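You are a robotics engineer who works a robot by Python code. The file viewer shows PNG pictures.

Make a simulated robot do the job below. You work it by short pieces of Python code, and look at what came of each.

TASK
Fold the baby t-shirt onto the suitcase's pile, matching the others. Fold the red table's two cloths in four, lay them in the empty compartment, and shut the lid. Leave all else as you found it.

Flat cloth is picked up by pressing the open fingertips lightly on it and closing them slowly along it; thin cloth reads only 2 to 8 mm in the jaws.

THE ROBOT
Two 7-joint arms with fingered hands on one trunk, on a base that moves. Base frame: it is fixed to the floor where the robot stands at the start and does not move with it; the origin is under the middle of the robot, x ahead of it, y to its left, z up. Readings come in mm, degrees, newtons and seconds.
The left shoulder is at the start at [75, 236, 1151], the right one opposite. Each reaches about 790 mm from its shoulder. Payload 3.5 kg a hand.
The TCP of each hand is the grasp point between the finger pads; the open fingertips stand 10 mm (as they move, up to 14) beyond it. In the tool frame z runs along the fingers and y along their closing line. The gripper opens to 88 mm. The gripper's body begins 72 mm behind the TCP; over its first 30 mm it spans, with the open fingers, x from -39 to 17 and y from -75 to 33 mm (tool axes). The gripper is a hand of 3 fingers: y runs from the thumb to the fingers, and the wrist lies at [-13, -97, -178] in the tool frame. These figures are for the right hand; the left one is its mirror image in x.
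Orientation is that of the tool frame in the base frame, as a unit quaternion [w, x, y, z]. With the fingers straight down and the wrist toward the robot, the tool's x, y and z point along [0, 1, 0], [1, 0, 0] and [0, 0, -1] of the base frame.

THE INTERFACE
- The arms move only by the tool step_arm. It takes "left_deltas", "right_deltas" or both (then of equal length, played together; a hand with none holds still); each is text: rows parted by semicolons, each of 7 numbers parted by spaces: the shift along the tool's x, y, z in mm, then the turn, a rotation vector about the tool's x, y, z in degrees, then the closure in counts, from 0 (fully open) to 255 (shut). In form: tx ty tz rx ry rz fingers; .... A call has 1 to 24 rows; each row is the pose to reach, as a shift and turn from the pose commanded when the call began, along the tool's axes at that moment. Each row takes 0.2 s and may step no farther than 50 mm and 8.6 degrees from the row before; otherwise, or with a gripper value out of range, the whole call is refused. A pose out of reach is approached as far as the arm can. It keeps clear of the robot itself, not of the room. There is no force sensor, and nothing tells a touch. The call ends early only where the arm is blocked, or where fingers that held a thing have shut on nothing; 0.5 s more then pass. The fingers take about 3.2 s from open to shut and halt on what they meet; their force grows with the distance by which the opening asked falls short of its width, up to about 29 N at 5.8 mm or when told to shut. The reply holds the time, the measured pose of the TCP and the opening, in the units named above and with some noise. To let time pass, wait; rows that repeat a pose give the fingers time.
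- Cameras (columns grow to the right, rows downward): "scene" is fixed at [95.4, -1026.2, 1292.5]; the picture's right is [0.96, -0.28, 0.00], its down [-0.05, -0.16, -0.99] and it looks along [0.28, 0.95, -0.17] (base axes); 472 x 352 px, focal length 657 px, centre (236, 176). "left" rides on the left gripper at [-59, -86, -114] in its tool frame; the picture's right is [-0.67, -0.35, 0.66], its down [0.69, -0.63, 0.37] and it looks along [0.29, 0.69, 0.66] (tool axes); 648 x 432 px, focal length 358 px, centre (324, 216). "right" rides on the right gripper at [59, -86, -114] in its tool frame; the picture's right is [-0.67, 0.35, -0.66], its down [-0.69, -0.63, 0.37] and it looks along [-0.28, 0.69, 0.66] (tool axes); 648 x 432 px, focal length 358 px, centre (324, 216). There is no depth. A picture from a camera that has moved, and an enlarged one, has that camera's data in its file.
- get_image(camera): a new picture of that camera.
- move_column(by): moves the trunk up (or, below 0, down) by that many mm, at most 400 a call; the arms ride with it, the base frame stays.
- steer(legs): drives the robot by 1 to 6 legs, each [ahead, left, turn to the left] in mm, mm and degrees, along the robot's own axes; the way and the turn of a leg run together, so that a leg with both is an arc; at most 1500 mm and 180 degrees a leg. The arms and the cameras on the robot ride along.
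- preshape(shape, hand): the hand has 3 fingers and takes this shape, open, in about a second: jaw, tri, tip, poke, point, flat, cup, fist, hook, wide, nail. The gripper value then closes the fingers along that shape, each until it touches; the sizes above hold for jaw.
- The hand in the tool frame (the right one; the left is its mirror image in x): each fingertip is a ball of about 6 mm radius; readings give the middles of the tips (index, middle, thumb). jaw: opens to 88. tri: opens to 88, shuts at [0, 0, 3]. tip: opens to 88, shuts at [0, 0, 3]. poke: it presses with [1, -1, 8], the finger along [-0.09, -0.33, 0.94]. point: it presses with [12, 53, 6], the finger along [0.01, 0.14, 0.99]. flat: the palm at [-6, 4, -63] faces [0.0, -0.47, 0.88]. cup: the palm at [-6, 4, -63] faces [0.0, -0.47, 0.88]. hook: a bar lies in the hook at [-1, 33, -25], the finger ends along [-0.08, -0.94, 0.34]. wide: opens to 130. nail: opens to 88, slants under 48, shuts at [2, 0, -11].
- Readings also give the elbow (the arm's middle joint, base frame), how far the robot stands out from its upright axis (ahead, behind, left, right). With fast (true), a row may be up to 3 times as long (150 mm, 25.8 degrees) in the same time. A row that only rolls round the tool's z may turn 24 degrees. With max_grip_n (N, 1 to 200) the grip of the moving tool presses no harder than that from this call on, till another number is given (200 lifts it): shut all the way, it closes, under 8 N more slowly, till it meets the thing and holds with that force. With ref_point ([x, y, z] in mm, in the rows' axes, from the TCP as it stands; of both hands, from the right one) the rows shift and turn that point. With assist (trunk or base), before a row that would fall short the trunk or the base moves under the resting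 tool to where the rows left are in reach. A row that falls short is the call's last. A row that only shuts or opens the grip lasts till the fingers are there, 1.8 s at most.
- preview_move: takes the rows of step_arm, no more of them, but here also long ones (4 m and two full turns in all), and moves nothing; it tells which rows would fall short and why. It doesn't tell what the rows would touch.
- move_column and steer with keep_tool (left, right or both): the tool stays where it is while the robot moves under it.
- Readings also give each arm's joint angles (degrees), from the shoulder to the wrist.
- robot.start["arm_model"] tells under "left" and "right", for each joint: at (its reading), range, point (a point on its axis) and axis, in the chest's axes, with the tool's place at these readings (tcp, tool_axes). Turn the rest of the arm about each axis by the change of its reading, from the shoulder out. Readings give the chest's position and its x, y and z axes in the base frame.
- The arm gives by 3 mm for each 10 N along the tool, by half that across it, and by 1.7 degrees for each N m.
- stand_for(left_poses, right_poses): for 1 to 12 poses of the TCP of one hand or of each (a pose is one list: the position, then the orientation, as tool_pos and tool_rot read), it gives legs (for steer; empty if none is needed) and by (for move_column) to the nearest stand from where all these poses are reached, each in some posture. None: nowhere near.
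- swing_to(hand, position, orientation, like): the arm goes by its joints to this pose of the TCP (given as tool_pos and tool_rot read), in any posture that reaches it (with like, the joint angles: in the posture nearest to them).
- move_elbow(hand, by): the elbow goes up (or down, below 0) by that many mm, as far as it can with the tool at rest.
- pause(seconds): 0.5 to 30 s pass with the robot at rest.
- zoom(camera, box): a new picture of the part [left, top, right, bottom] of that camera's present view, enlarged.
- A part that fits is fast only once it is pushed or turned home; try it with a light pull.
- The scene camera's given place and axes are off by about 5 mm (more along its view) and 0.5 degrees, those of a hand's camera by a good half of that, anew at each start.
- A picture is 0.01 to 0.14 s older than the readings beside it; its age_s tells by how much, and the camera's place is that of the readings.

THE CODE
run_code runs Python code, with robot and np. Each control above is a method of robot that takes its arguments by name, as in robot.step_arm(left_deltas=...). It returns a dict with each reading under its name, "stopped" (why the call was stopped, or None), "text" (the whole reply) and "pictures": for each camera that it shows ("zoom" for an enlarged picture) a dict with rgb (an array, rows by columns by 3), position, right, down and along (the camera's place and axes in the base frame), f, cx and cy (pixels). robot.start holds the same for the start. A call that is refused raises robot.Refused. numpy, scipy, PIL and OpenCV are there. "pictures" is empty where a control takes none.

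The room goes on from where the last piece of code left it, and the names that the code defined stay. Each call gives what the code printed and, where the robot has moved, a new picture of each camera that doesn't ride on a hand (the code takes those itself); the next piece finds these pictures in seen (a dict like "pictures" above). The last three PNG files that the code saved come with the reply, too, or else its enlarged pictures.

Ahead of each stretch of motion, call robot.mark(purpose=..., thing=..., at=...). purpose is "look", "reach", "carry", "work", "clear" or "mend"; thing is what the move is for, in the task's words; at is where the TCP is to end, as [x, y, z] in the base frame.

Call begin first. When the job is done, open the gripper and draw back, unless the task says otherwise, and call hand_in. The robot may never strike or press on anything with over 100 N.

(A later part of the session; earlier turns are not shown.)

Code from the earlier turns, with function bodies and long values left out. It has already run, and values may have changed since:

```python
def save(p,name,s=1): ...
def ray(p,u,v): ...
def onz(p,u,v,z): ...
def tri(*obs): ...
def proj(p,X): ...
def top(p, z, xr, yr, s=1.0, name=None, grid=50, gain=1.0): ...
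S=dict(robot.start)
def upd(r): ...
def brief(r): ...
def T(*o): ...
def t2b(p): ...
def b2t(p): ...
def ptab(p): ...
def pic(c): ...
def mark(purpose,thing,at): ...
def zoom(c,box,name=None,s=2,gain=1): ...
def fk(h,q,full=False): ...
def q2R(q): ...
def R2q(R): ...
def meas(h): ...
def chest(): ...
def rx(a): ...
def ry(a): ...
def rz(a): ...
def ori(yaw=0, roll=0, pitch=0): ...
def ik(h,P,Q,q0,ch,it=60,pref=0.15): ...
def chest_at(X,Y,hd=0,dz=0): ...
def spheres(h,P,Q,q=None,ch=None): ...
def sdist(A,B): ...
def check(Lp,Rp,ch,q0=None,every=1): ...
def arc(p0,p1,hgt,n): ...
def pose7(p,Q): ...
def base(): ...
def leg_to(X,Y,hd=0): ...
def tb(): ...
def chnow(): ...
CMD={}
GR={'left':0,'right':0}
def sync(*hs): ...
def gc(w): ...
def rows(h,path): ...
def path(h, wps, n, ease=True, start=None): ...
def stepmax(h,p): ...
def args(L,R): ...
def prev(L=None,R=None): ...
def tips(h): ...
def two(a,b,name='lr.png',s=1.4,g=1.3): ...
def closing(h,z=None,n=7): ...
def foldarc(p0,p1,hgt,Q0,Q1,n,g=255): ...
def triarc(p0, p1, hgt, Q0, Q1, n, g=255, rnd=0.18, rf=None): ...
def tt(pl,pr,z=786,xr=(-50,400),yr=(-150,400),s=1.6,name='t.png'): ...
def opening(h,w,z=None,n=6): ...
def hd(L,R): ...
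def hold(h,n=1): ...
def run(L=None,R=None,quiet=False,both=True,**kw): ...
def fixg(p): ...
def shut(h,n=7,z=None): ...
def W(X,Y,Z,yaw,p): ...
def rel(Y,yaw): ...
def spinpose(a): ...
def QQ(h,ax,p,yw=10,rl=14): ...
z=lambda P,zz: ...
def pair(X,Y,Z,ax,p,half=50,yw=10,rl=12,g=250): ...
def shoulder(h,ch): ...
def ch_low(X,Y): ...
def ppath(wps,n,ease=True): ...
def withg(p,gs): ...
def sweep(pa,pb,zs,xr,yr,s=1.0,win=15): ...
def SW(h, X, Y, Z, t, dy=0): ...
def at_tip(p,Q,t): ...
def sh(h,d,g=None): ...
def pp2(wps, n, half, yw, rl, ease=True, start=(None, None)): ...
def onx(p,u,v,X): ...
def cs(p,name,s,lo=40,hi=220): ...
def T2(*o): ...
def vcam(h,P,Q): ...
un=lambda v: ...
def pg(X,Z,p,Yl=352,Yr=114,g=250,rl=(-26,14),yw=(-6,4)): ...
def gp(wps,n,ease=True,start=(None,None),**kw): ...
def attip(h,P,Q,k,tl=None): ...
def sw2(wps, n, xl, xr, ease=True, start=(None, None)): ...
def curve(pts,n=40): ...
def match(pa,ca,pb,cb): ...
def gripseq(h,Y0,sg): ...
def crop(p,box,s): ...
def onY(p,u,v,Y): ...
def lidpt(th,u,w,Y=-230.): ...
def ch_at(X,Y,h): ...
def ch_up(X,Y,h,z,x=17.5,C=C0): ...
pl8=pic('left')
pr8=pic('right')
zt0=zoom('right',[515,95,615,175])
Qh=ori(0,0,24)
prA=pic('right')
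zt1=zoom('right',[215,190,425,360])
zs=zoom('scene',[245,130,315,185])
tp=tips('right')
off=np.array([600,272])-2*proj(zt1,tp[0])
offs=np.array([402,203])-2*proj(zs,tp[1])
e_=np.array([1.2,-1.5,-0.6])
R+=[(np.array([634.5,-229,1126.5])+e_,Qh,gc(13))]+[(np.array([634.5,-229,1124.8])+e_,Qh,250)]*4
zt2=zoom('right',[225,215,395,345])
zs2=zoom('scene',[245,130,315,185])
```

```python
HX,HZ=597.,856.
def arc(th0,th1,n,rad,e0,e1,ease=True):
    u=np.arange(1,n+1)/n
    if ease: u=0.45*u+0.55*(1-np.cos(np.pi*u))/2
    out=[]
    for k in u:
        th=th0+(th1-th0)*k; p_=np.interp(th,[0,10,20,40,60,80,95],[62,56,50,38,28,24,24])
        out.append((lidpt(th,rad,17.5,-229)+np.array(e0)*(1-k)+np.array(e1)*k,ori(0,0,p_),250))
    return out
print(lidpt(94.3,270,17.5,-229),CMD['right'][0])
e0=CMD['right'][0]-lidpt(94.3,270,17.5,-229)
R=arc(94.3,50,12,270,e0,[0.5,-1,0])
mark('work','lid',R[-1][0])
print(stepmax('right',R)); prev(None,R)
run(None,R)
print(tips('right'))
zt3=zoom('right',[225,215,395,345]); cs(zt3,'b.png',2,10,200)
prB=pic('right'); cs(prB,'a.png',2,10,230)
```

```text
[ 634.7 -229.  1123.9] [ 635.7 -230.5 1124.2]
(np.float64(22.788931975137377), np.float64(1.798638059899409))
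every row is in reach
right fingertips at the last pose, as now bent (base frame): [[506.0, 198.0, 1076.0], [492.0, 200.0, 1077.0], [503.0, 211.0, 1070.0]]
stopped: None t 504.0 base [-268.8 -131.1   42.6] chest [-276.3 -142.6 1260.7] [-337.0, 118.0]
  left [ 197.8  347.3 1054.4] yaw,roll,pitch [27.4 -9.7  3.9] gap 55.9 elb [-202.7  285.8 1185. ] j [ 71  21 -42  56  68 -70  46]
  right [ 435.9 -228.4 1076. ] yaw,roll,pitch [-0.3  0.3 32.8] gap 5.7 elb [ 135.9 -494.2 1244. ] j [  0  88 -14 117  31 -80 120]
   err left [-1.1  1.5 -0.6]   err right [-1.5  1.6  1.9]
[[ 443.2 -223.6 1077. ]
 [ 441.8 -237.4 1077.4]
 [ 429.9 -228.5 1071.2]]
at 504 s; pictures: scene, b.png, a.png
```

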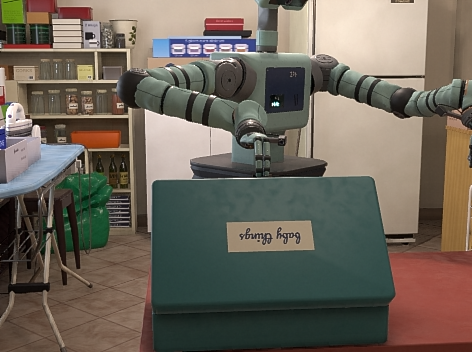

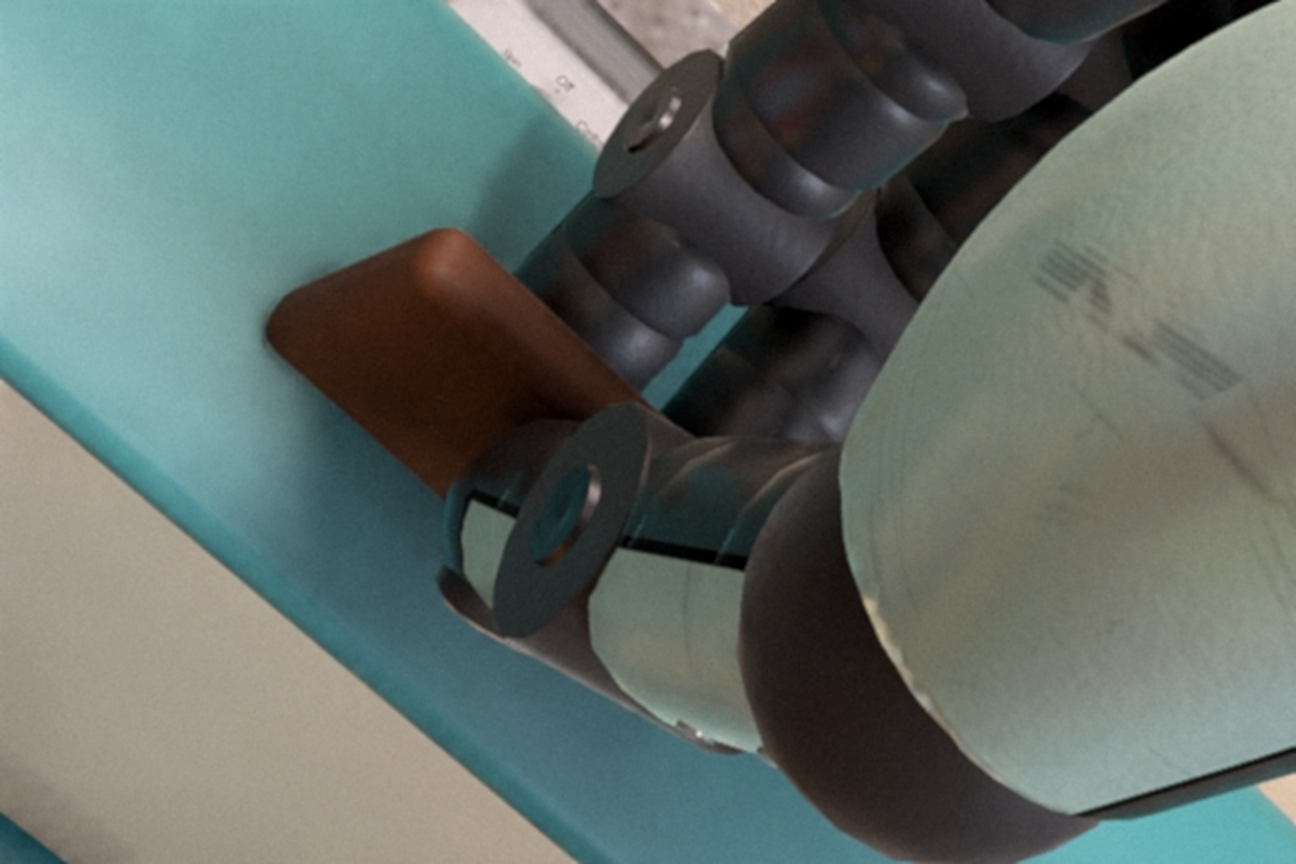

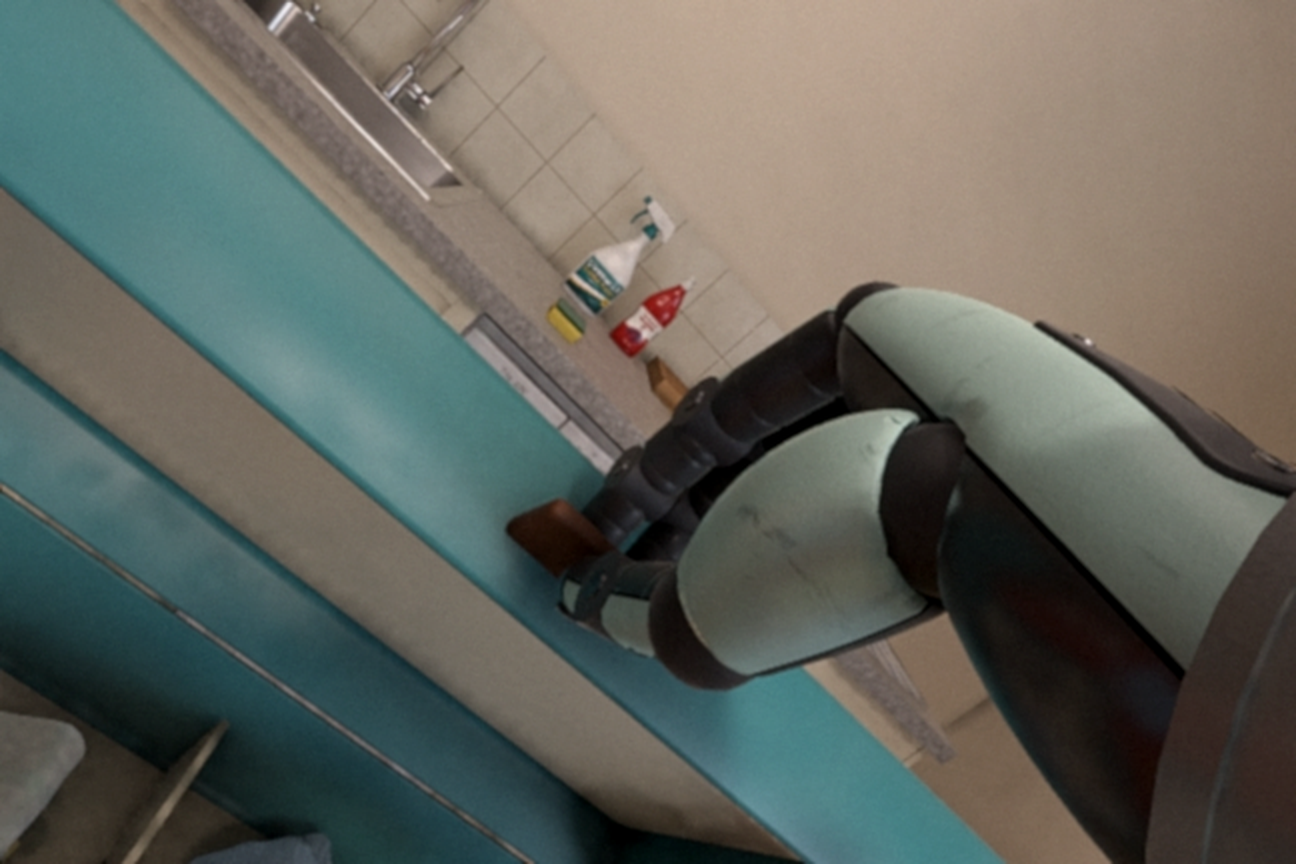

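```python
def tabuw(z_,uvs,th):
    k=z_['f']/zt1['f']; t=np.radians(th)
    for uv in uvs:
        P=onY(z_,*(np.array(uv)-off*k),-210.5); d=P[[0,2]]-[HX,HZ]
        print(P,'u',round(-d[0]*np.cos(t)+d[1]*np.sin(t),1),'w',round(d[0]*np.sin(t)+d[1]*np.cos(t),1))
tabuw(zt2,[(475,185),(240,390)],94.3); tabuw(zt3,[(435,235),(268,330)],50)
t=np.radians(50)
for P in tips('right'): d=P[[0,2]]-[HX,HZ]; print('tip u',round(-d[0]*np.cos(t)+d[1]*np.sin(t),1),'w',round(d[0]*np.sin(t)+d[1]*np.cos(t),1))
R=arc(50,7,14,270,[0.5,-1,0],[1,-1,0])
print(stepmax('right',R)); prev(None,R); check(None,R+arc(7,0,2,270,[1,-1,0],[1,-1,0]),chnow(),every=3)
```

```text
[ 637.1 -210.5 1129.4] u 275.6 w 19.5
[ 634.  -210.5 1109. ] u 255.1 w 17.9
[ 436.8 -210.5 1078.1] u 273.1 w 20.0
[ 446.  -210.5 1062. ] u 254.9 w 16.7
tip u 268.2 w 24.2
tip u 269.4 w 23.4
tip u 272.3 w 10.3
(np.float64(18.925328121566476), np.float64(2.4080717407057652))
every row is in reach
right fingertips at the last pose, as now bent (base frame): [[526.0, 303.0, 910.0], [512.0, 306.0, 912.0], [522.0, 312.0, 900.0]]
0 r e0 q[ -5  71   1 118  26 -83 102] mg26 el[ 116 -496 1155] | 
3 r e0 q[ -9  52   6 122  10 -80  91] mg22 el[  65 -482 1073] | 
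6 r e0 q[-15  36   5 122 -16 -67  88] mg22 el[  -7 -462 1017] | 
9 r e0 q[-19  22   4 115 -47 -51  95] mg29 el[ -71 -433  988] | 
12 r e0 q[-19  16   3 106 -72 -45 113] mg38 el[ -96 -412  978] | 
15 r e0 q[-17  19  -3  94 -85 -57 137] mg35 el[ -79 -414  979] |
at 504 s; pictures: scene
```

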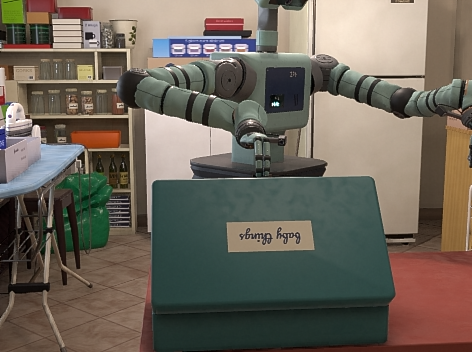

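```python
def arc2(th0,th1,n,r0,r1,e0,e1):
    u=np.arange(1,n+1)/n; u=0.45*u+0.55*(1-np.cos(np.pi*u))/2
    out=[]
    for k in u:
        th=th0+(th1-th0)*k; p_=np.interp(th,[0,10,20,40,50],[66,61,55,41,33]); rad=r0+(r1-r0)*min(1,2*k)
        out.append((lidpt(th,rad,17.5,-229)+np.array(e0)*(1-k)+np.array(e1)*k,ori(0,0,p_),250))
    return out
R=arc2(50,7,14,270,266.5,[0.5,-1,0],[1,-1,0])
mark('work','lid',R[-1][0]); prev(None,R+arc2(7,0,3,266.5,266.5,[1,-1,0],[1,-1,0]))
run(None,R)
zt3=zoom('right',[225,215,395,345]); cs(zt3,'b.png',2,10,200)
prB=pic('right'); cs(prB,'a.png',2,10,230)
t=np.radians(7)
for P in tips('right'): d=P[[0,2]]-[HX,HZ]; print('tip u',round(-d[0]*np.cos(t)+d[1]*np.sin(t),1),'w',round(d[0]*np.sin(t)+d[1]*np.cos(t),1))
```

```text
every row is in reach
right fingertips at the last pose, as now bent (base frame): [[526.0, 304.0, 878.0], [512.0, 307.0, 880.0], [522.0, 312.0, 867.0]]
stopped: None t 507.3 base [-268.8 -131.1   42.6] chest [-278.7 -142.8 1261.4] [-337.0, 118.0]
  left [ 197.   347.2 1054.8] yaw,roll,pitch [27.4 -9.7  3.9] gap 55.9 elb [-201.3  284.1 1186. ] j [ 71  21 -42  55  68 -70  46]
  right [ 330.9 -227.7  908. ] yaw,roll,pitch [ 0.4 -0.2 62.6] gap 5.7 elb [  58.  -470.5 1065. ] j [  -6   53  -39  100  -36 -101  152]
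   err left [-1.9  1.5 -0.2]   err right [-4.7  2.3  2.2]
tip u 266.3 w 22.6
tip u 268.2 w 24.9
tip u 271.7 w 11.0
at 507 s; pictures: scene, b.png, a.png
```

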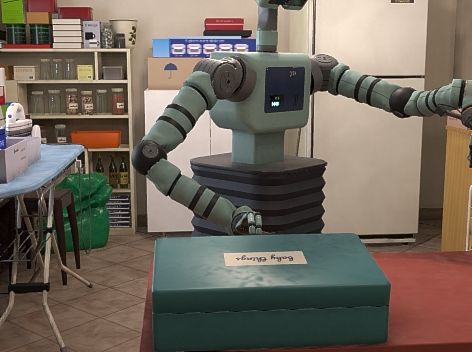

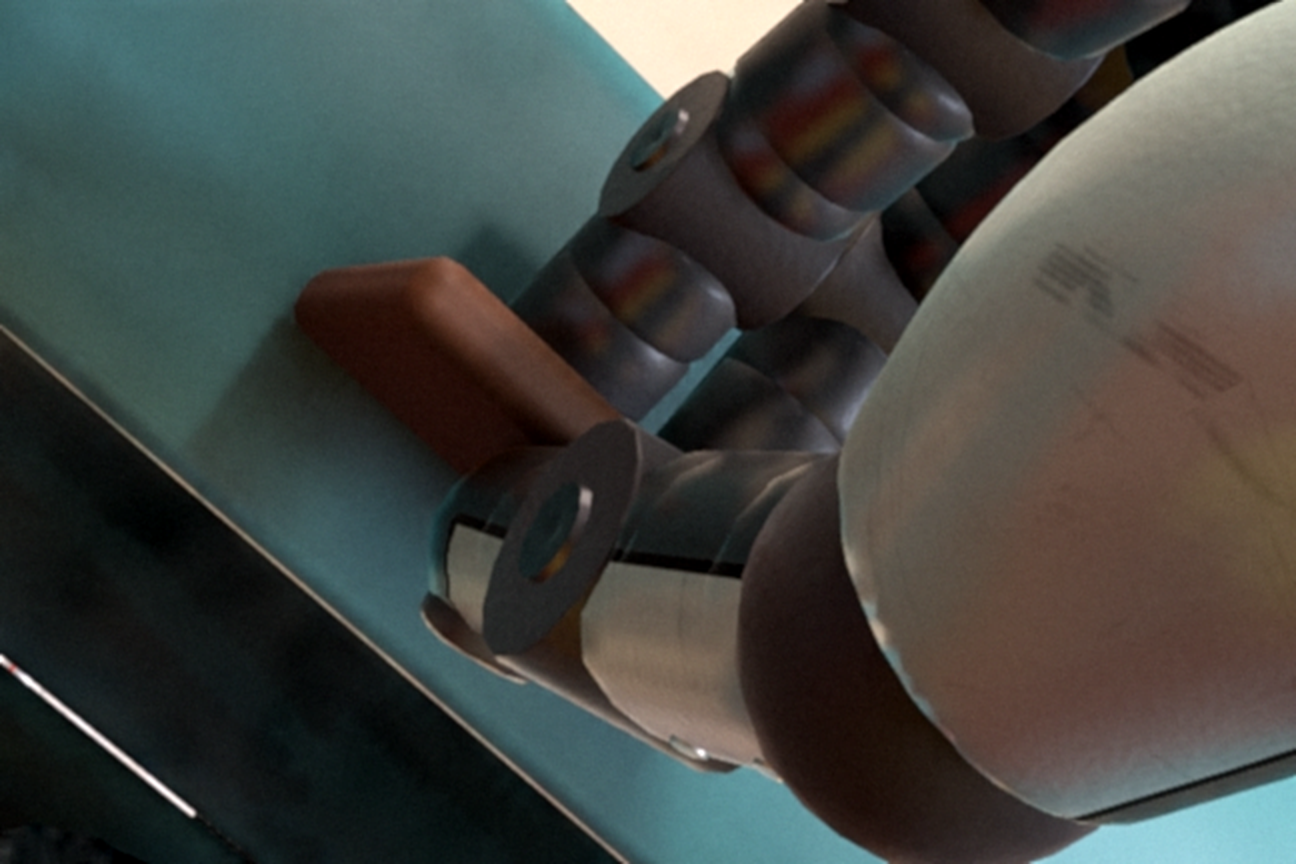

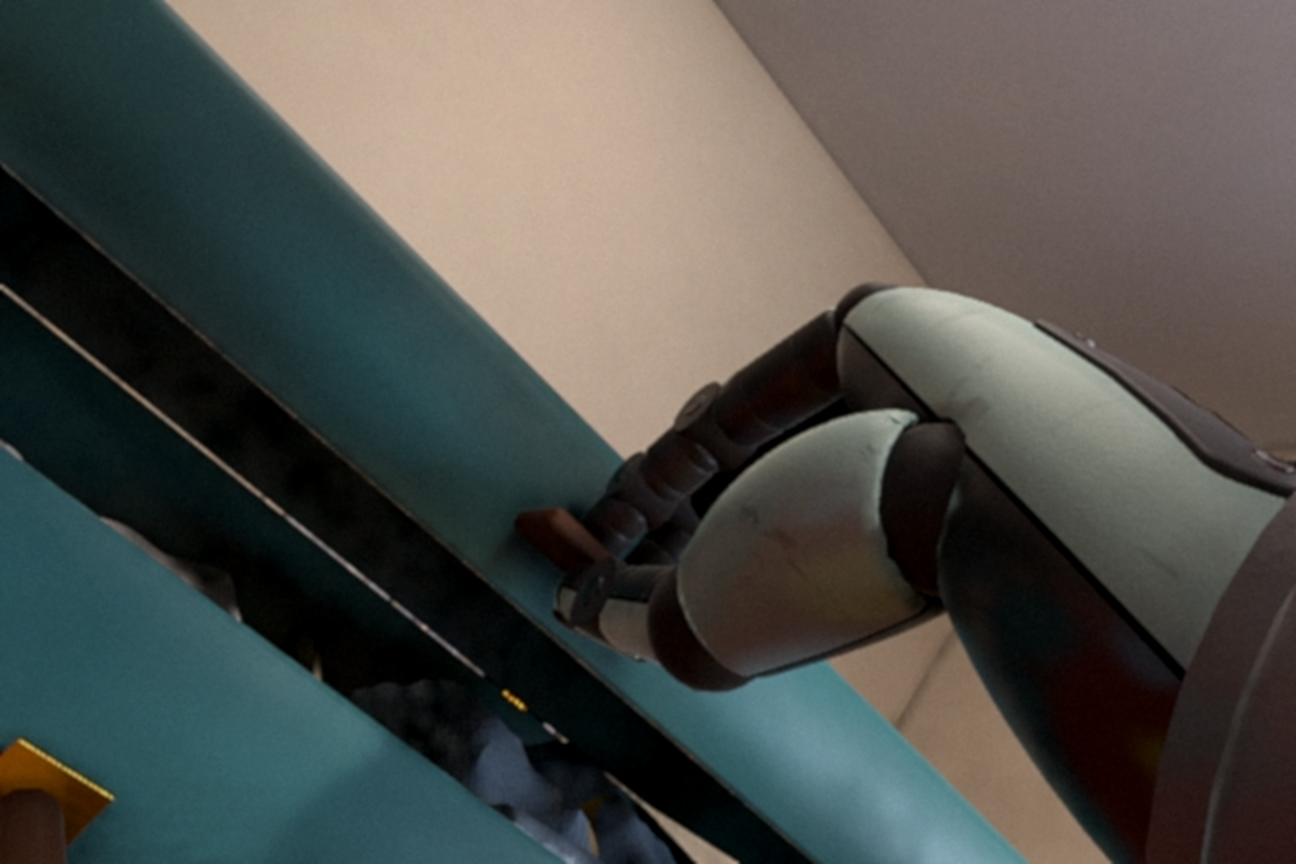

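```python
P=np.array([329.5,-229.5,871.])
mark('work','lid',P)
R=path('right',[((331,-230,888),ori(0,0,64.5),250,1),(P,ori(0,0,66),250,1)],6)
run(None,R)
zt3=zoom('right',[205,215,395,365]); cs(zt3,'b.png',2,10,200)
prB=pic('right'); cs(prB,'a.png',2,10,230)
zs3=zoom('scene',[140,230,400,352]); cs(zs3,'c.png',2,0,255)
print(tips('right'))
```

```text
stopped: None t 509.1 base [-268.8 -131.1   42.6] chest [-278.5 -142.5 1261.4] [-337.0, 118.0]
  left [ 197.1  347.3 1054.6] yaw,roll,pitch [27.4 -9.7  3.9] gap 55.9 elb [-201.3  284.1 1186. ] j [ 71  21 -42  55  68 -70  46]
  right [ 326.  -227.9  873.5] yaw,roll,pitch [ 0.5 -0.7 65.9] gap 3.8 elb [  46.  -450.4 1041. ] j [  -4   47  -41   90  -43 -102  159]
   err left [-1.8  1.6 -0.4]   err right [-3.5  1.6  2.5]
[[ 330.9 -223.4  876.3]
 [ 330.7 -237.   878.5]
 [ 323.6 -227.6  864.9]]
at 509 s; pictures: scene, b.png, a.png, c.png
```

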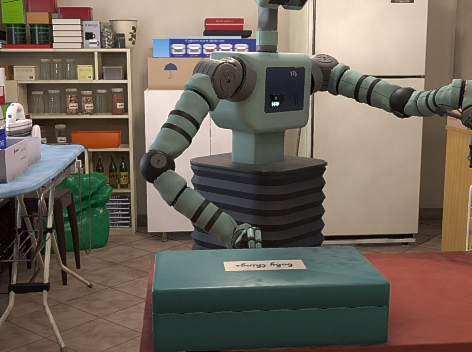

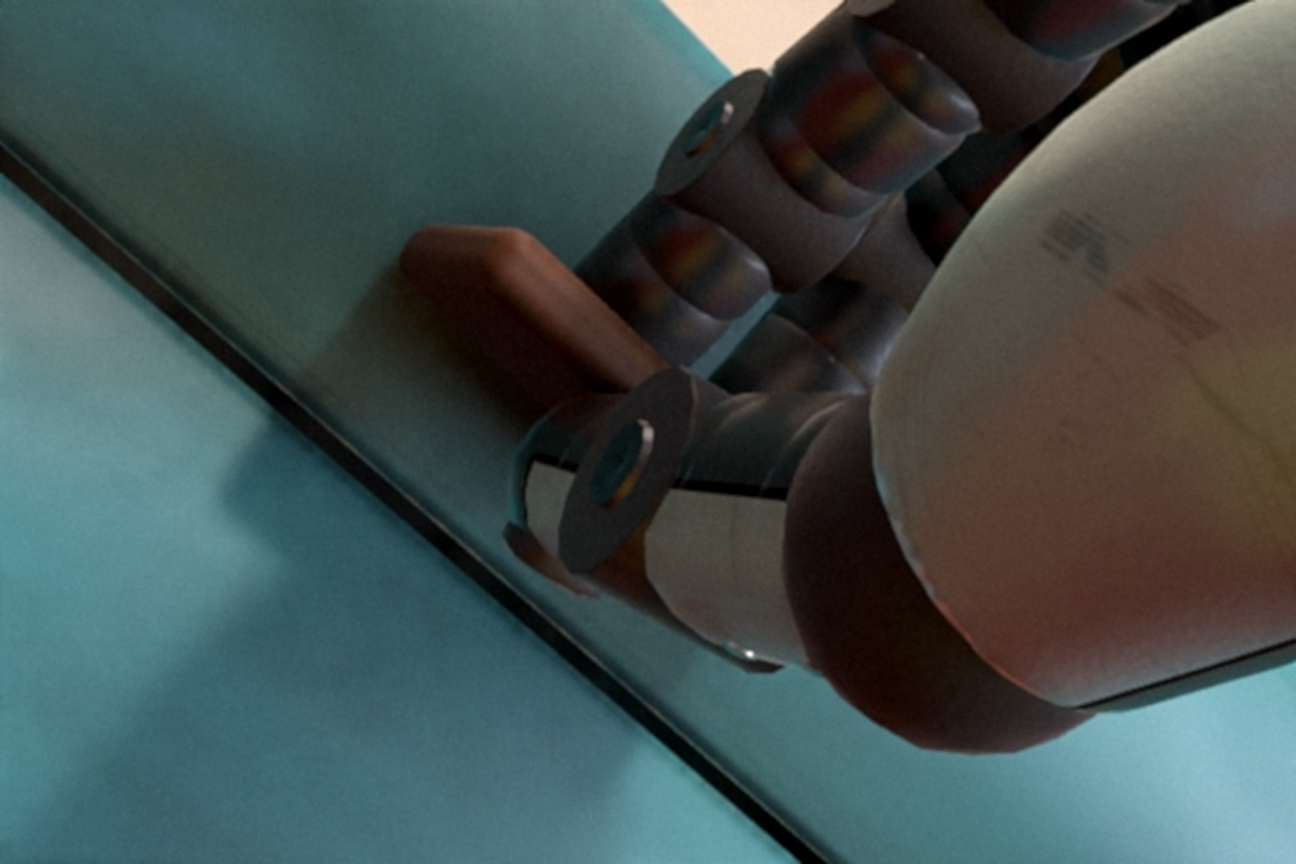

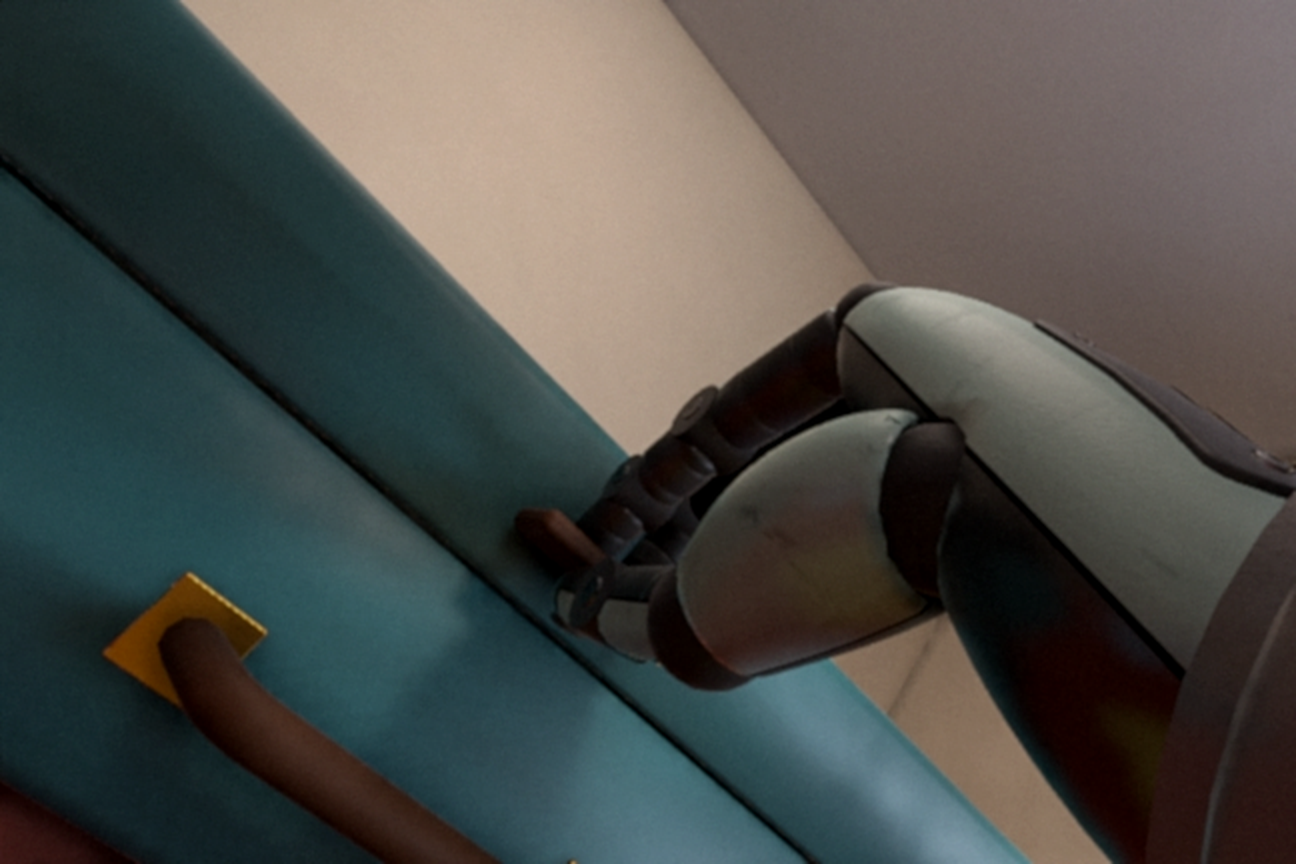

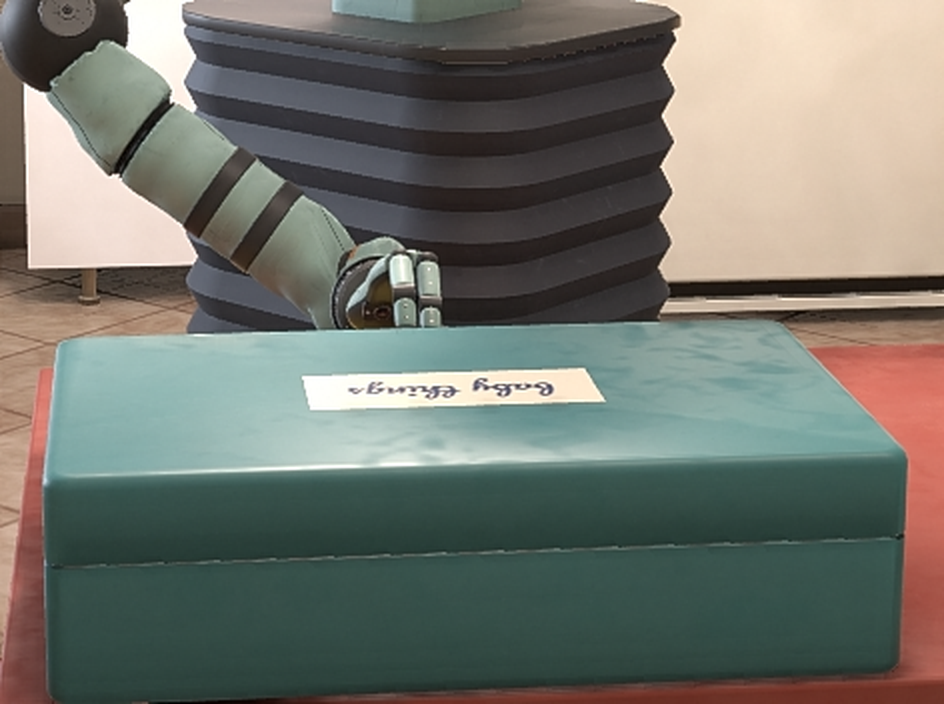

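```python
P=np.array([329,-229.5,866.])
mark('work','lid',P)
R=path('right',[(P,None,250)],3)
run(None,R)
zt4=zoom('right',[205,215,395,365]); cs(zt4,'b.png',2,10,200)
print(tips('right'))
```

```text
stopped: None t 510.7 base [-268.8 -131.1   42.6] chest [-279.4 -142.6 1261.5] [-337.0, 118.0]
  left [ 197.6  347.7 1054.1] yaw,roll,pitch [27.4 -9.7  3.9] gap 55.9 elb [-200.2  283.3 1187. ] j [ 71  21 -42  54  68 -69  45]
  right [ 325.6 -228.   870.4] yaw,roll,pitch [ 0.7 -0.8 66.1] gap 6.5 elb [  44.6 -448.7 1039. ] j [  -4   46  -42   88  -43 -102  159]
   err left [-1.3  2.  -0.9]   err right [-3.4  1.5  4.4]
[[ 331.2 -222.8  874. ]
 [ 329.3 -236.2  875.9]
 [ 325.  -228.1  863.6]]
at 511 s; pictures: scene, b.png
```

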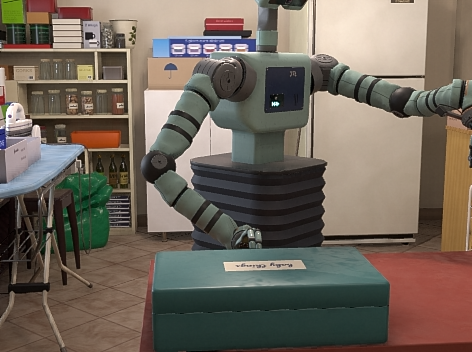

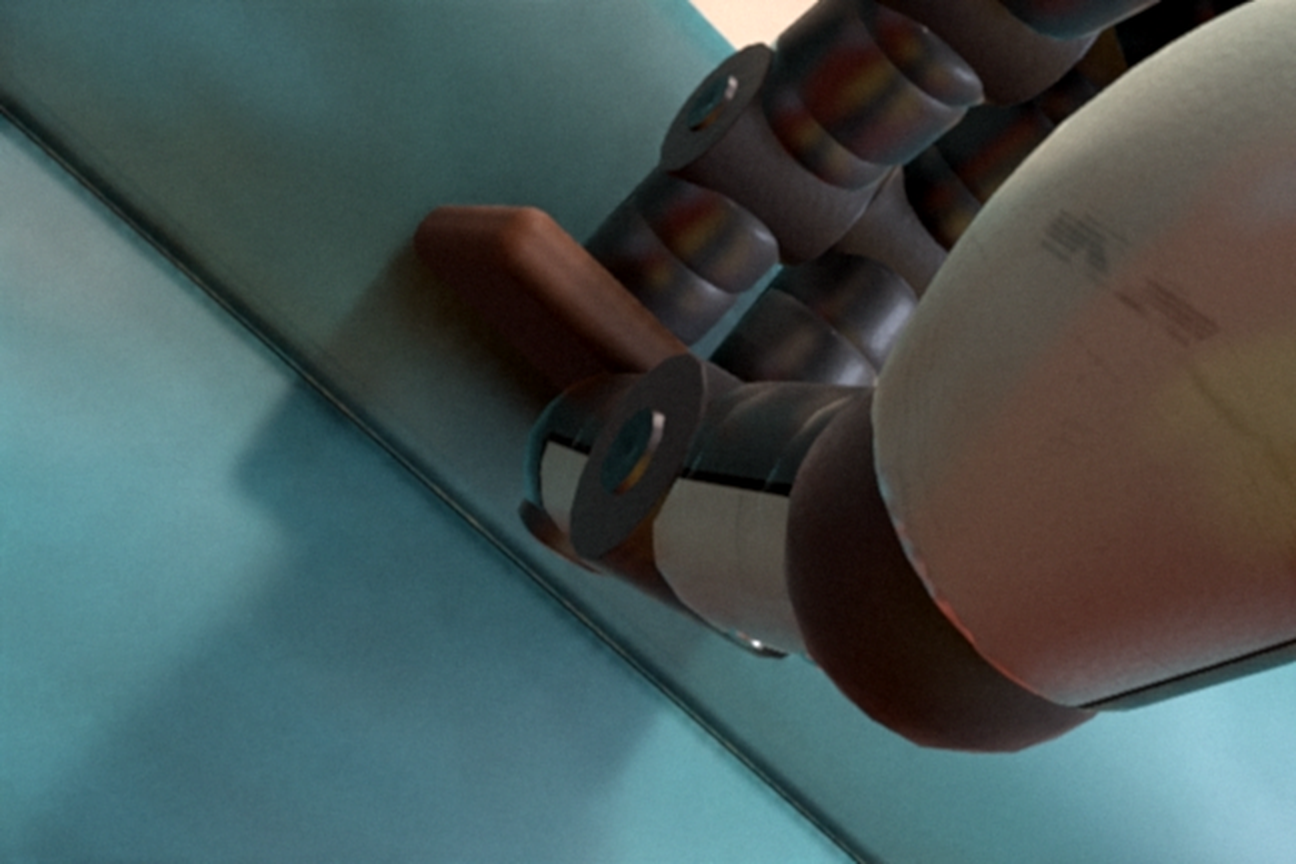

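```python
Qe=ori(0,0,66)
R=path('right',[((325,-229.5,868),Qe,gc(16),1),((319,-229.5,868),Qe,gc(24),1)],4,ease=False)
R+=path('right',[((292,-230,876),ori(0,0,63),gc(36),1),((278,-230,935),ori(8,0,42),gc(60),1.5),((270,-230,1000),ori(18,0,18),gc(86),1.5)],13,start=(R[-1][0],R[-1][1],R[-1][2]))
mark('clear','lid',R[-1][0]); print(stepmax('right',R)); prev(None,R); check(None,R,chnow(),every=4)
```

```text
(np.float64(19.52465979762178), np.float64(6.462942951103669))
every row is in reach
right fingertips at the last pose, as now bent (base frame): [[540.0, 364.0, 999.0], [526.0, 362.0, 1002.0], [533.0, 376.0, 996.0]]
0 r e0 q[-14  29 -16  88 -74 -75 147] mg25 el[ -35 -433  994] | 
4 r e0 q[-17  23 -11  90 -82 -69 145] mg27 el[ -66 -425  986] | 
8 r e0 q[-24  22  -8 105 -75 -58 128] mg39 el[-101 -447  996] | 
12 r e0 q[-29  31   4 132 -10 -57  76] mg12 el[ -85 -496 1031] | 
16 r e0 q[-25  42  17 140  38 -80  65] mg4 el[ -25 -512 1058] |
at 511 s; pictures: scene
```

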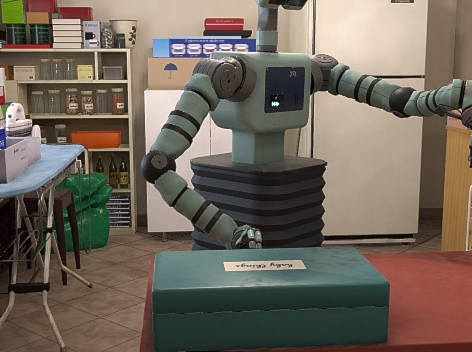

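```python
R=R[:4]
R+=path('right',[((292,-229,876),ori(0,0,63),gc(36),1),((281,-210,940),ori(10,0,40),gc(60),1.5),((280,-170,1020),ori(22,0,12),0,1.7)],14,start=(R[-1][0],R[-1][1],R[-1][2]))
mark('clear','lid',R[-1][0]); print(stepmax('right',R)); prev(None,R)
L=[(*CMD['left'],g_) for g_ in np.linspace(GR['left'],0,len(R))]
run(L,R)
prC=pic('right'); cs(prC,'a.png',2,10,230)
plC=pic('left'); cs(plC,'b.png',2,5,200)
zs4=zoom('scene',[140,200,472,352]); cs(zs4,'c.png',2,0,255)
```

```text
(np.float64(21.28729481986279), np.float64(6.771607857951024))
every row is in reach
right fingertips at the last pose, as now bent (base frame): [[597.0, 344.0, 1019.0], [583.0, 340.0, 1021.0], [590.0, 355.0, 1017.0]]
stopped: None t 515.3 base [-268.8 -131.1   42.6] chest [-277.7 -142.3 1260.8] [-337.0, 118.0]
  left [ 197.   347.4 1054.8] yaw,roll,pitch [27.4 -9.7  3.9] gap 81.3 elb [-202.5  284.8 1186. ] j [ 71  21 -42  56  68 -70  46]
  right [ 278.6 -168.2 1020.7] yaw,roll,pitch [21.8 -0.1 11.8] gap 83.2 elb [ 136.7 -493.  1289. ] j [  1  98 -23 137  43 -72 114]
   err left [-1.9  1.7 -0.2]   err right [-1.4  1.8  0.7]
at 518 s; pictures: scene, a.png, b.png, c.png
```

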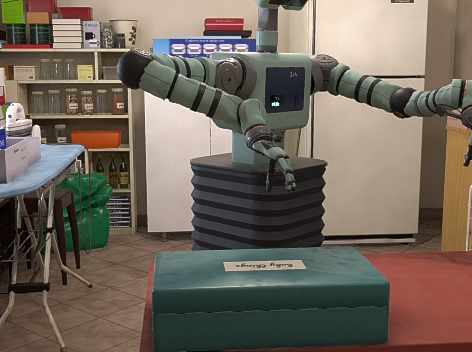

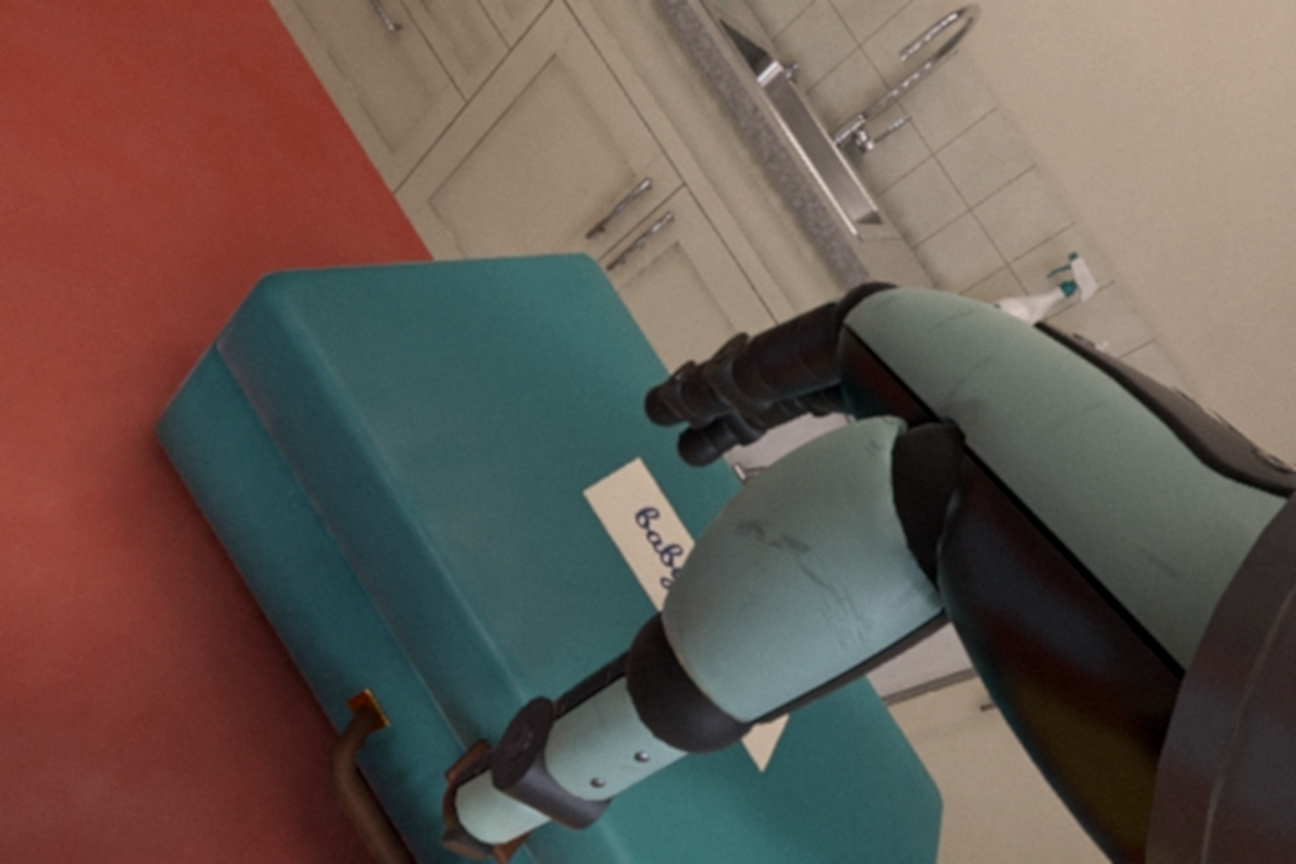

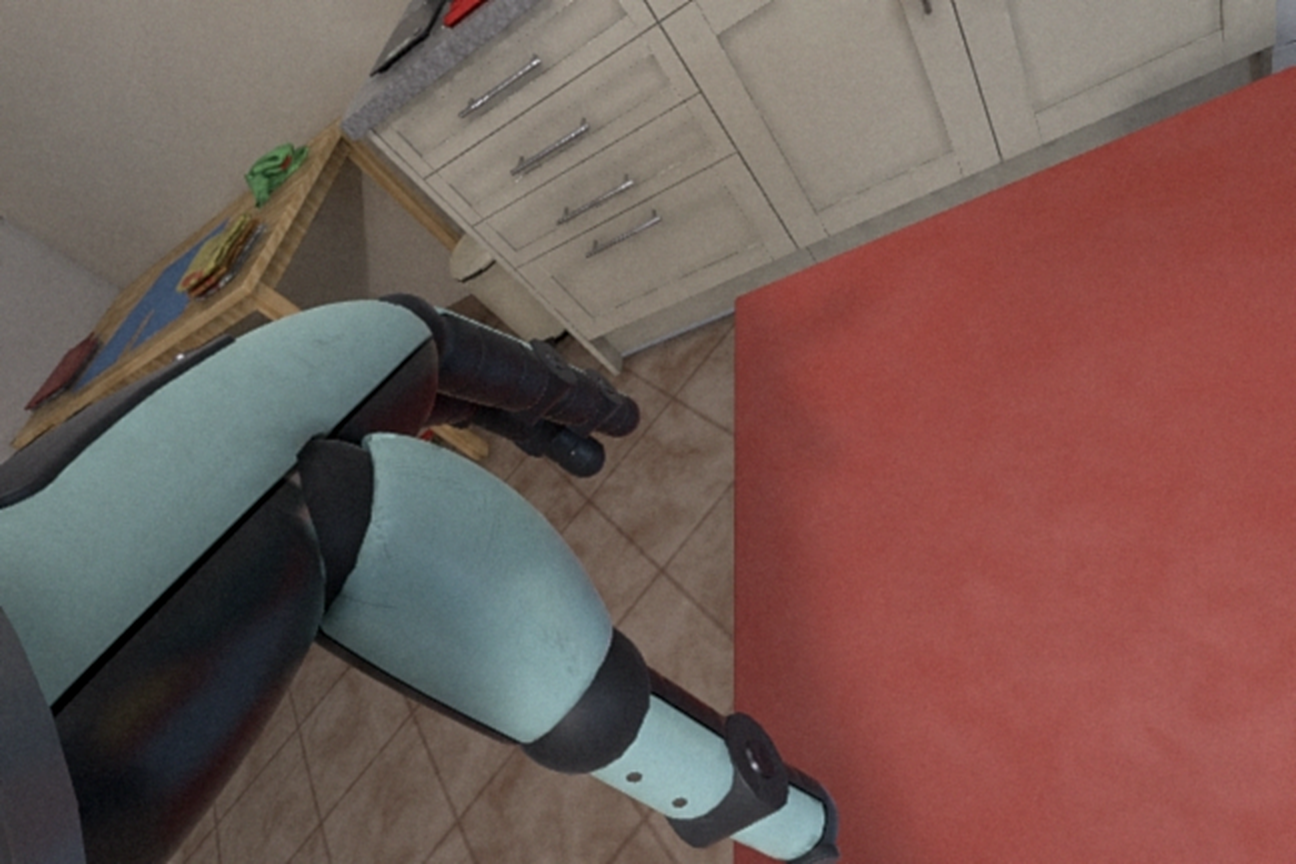

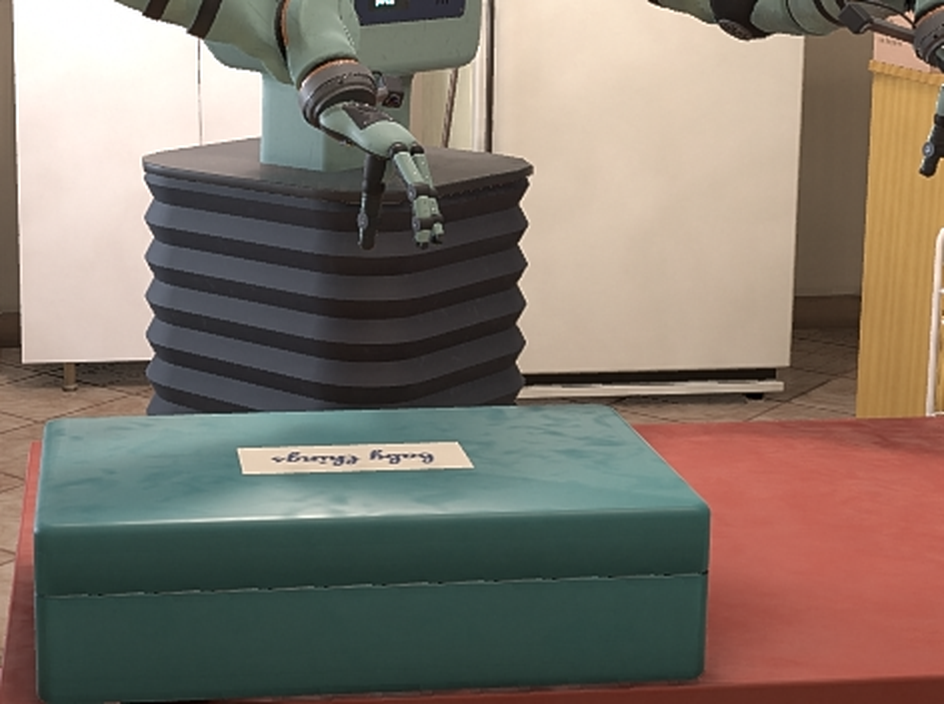

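Request:
hand_in()

```text
Handed in.
```

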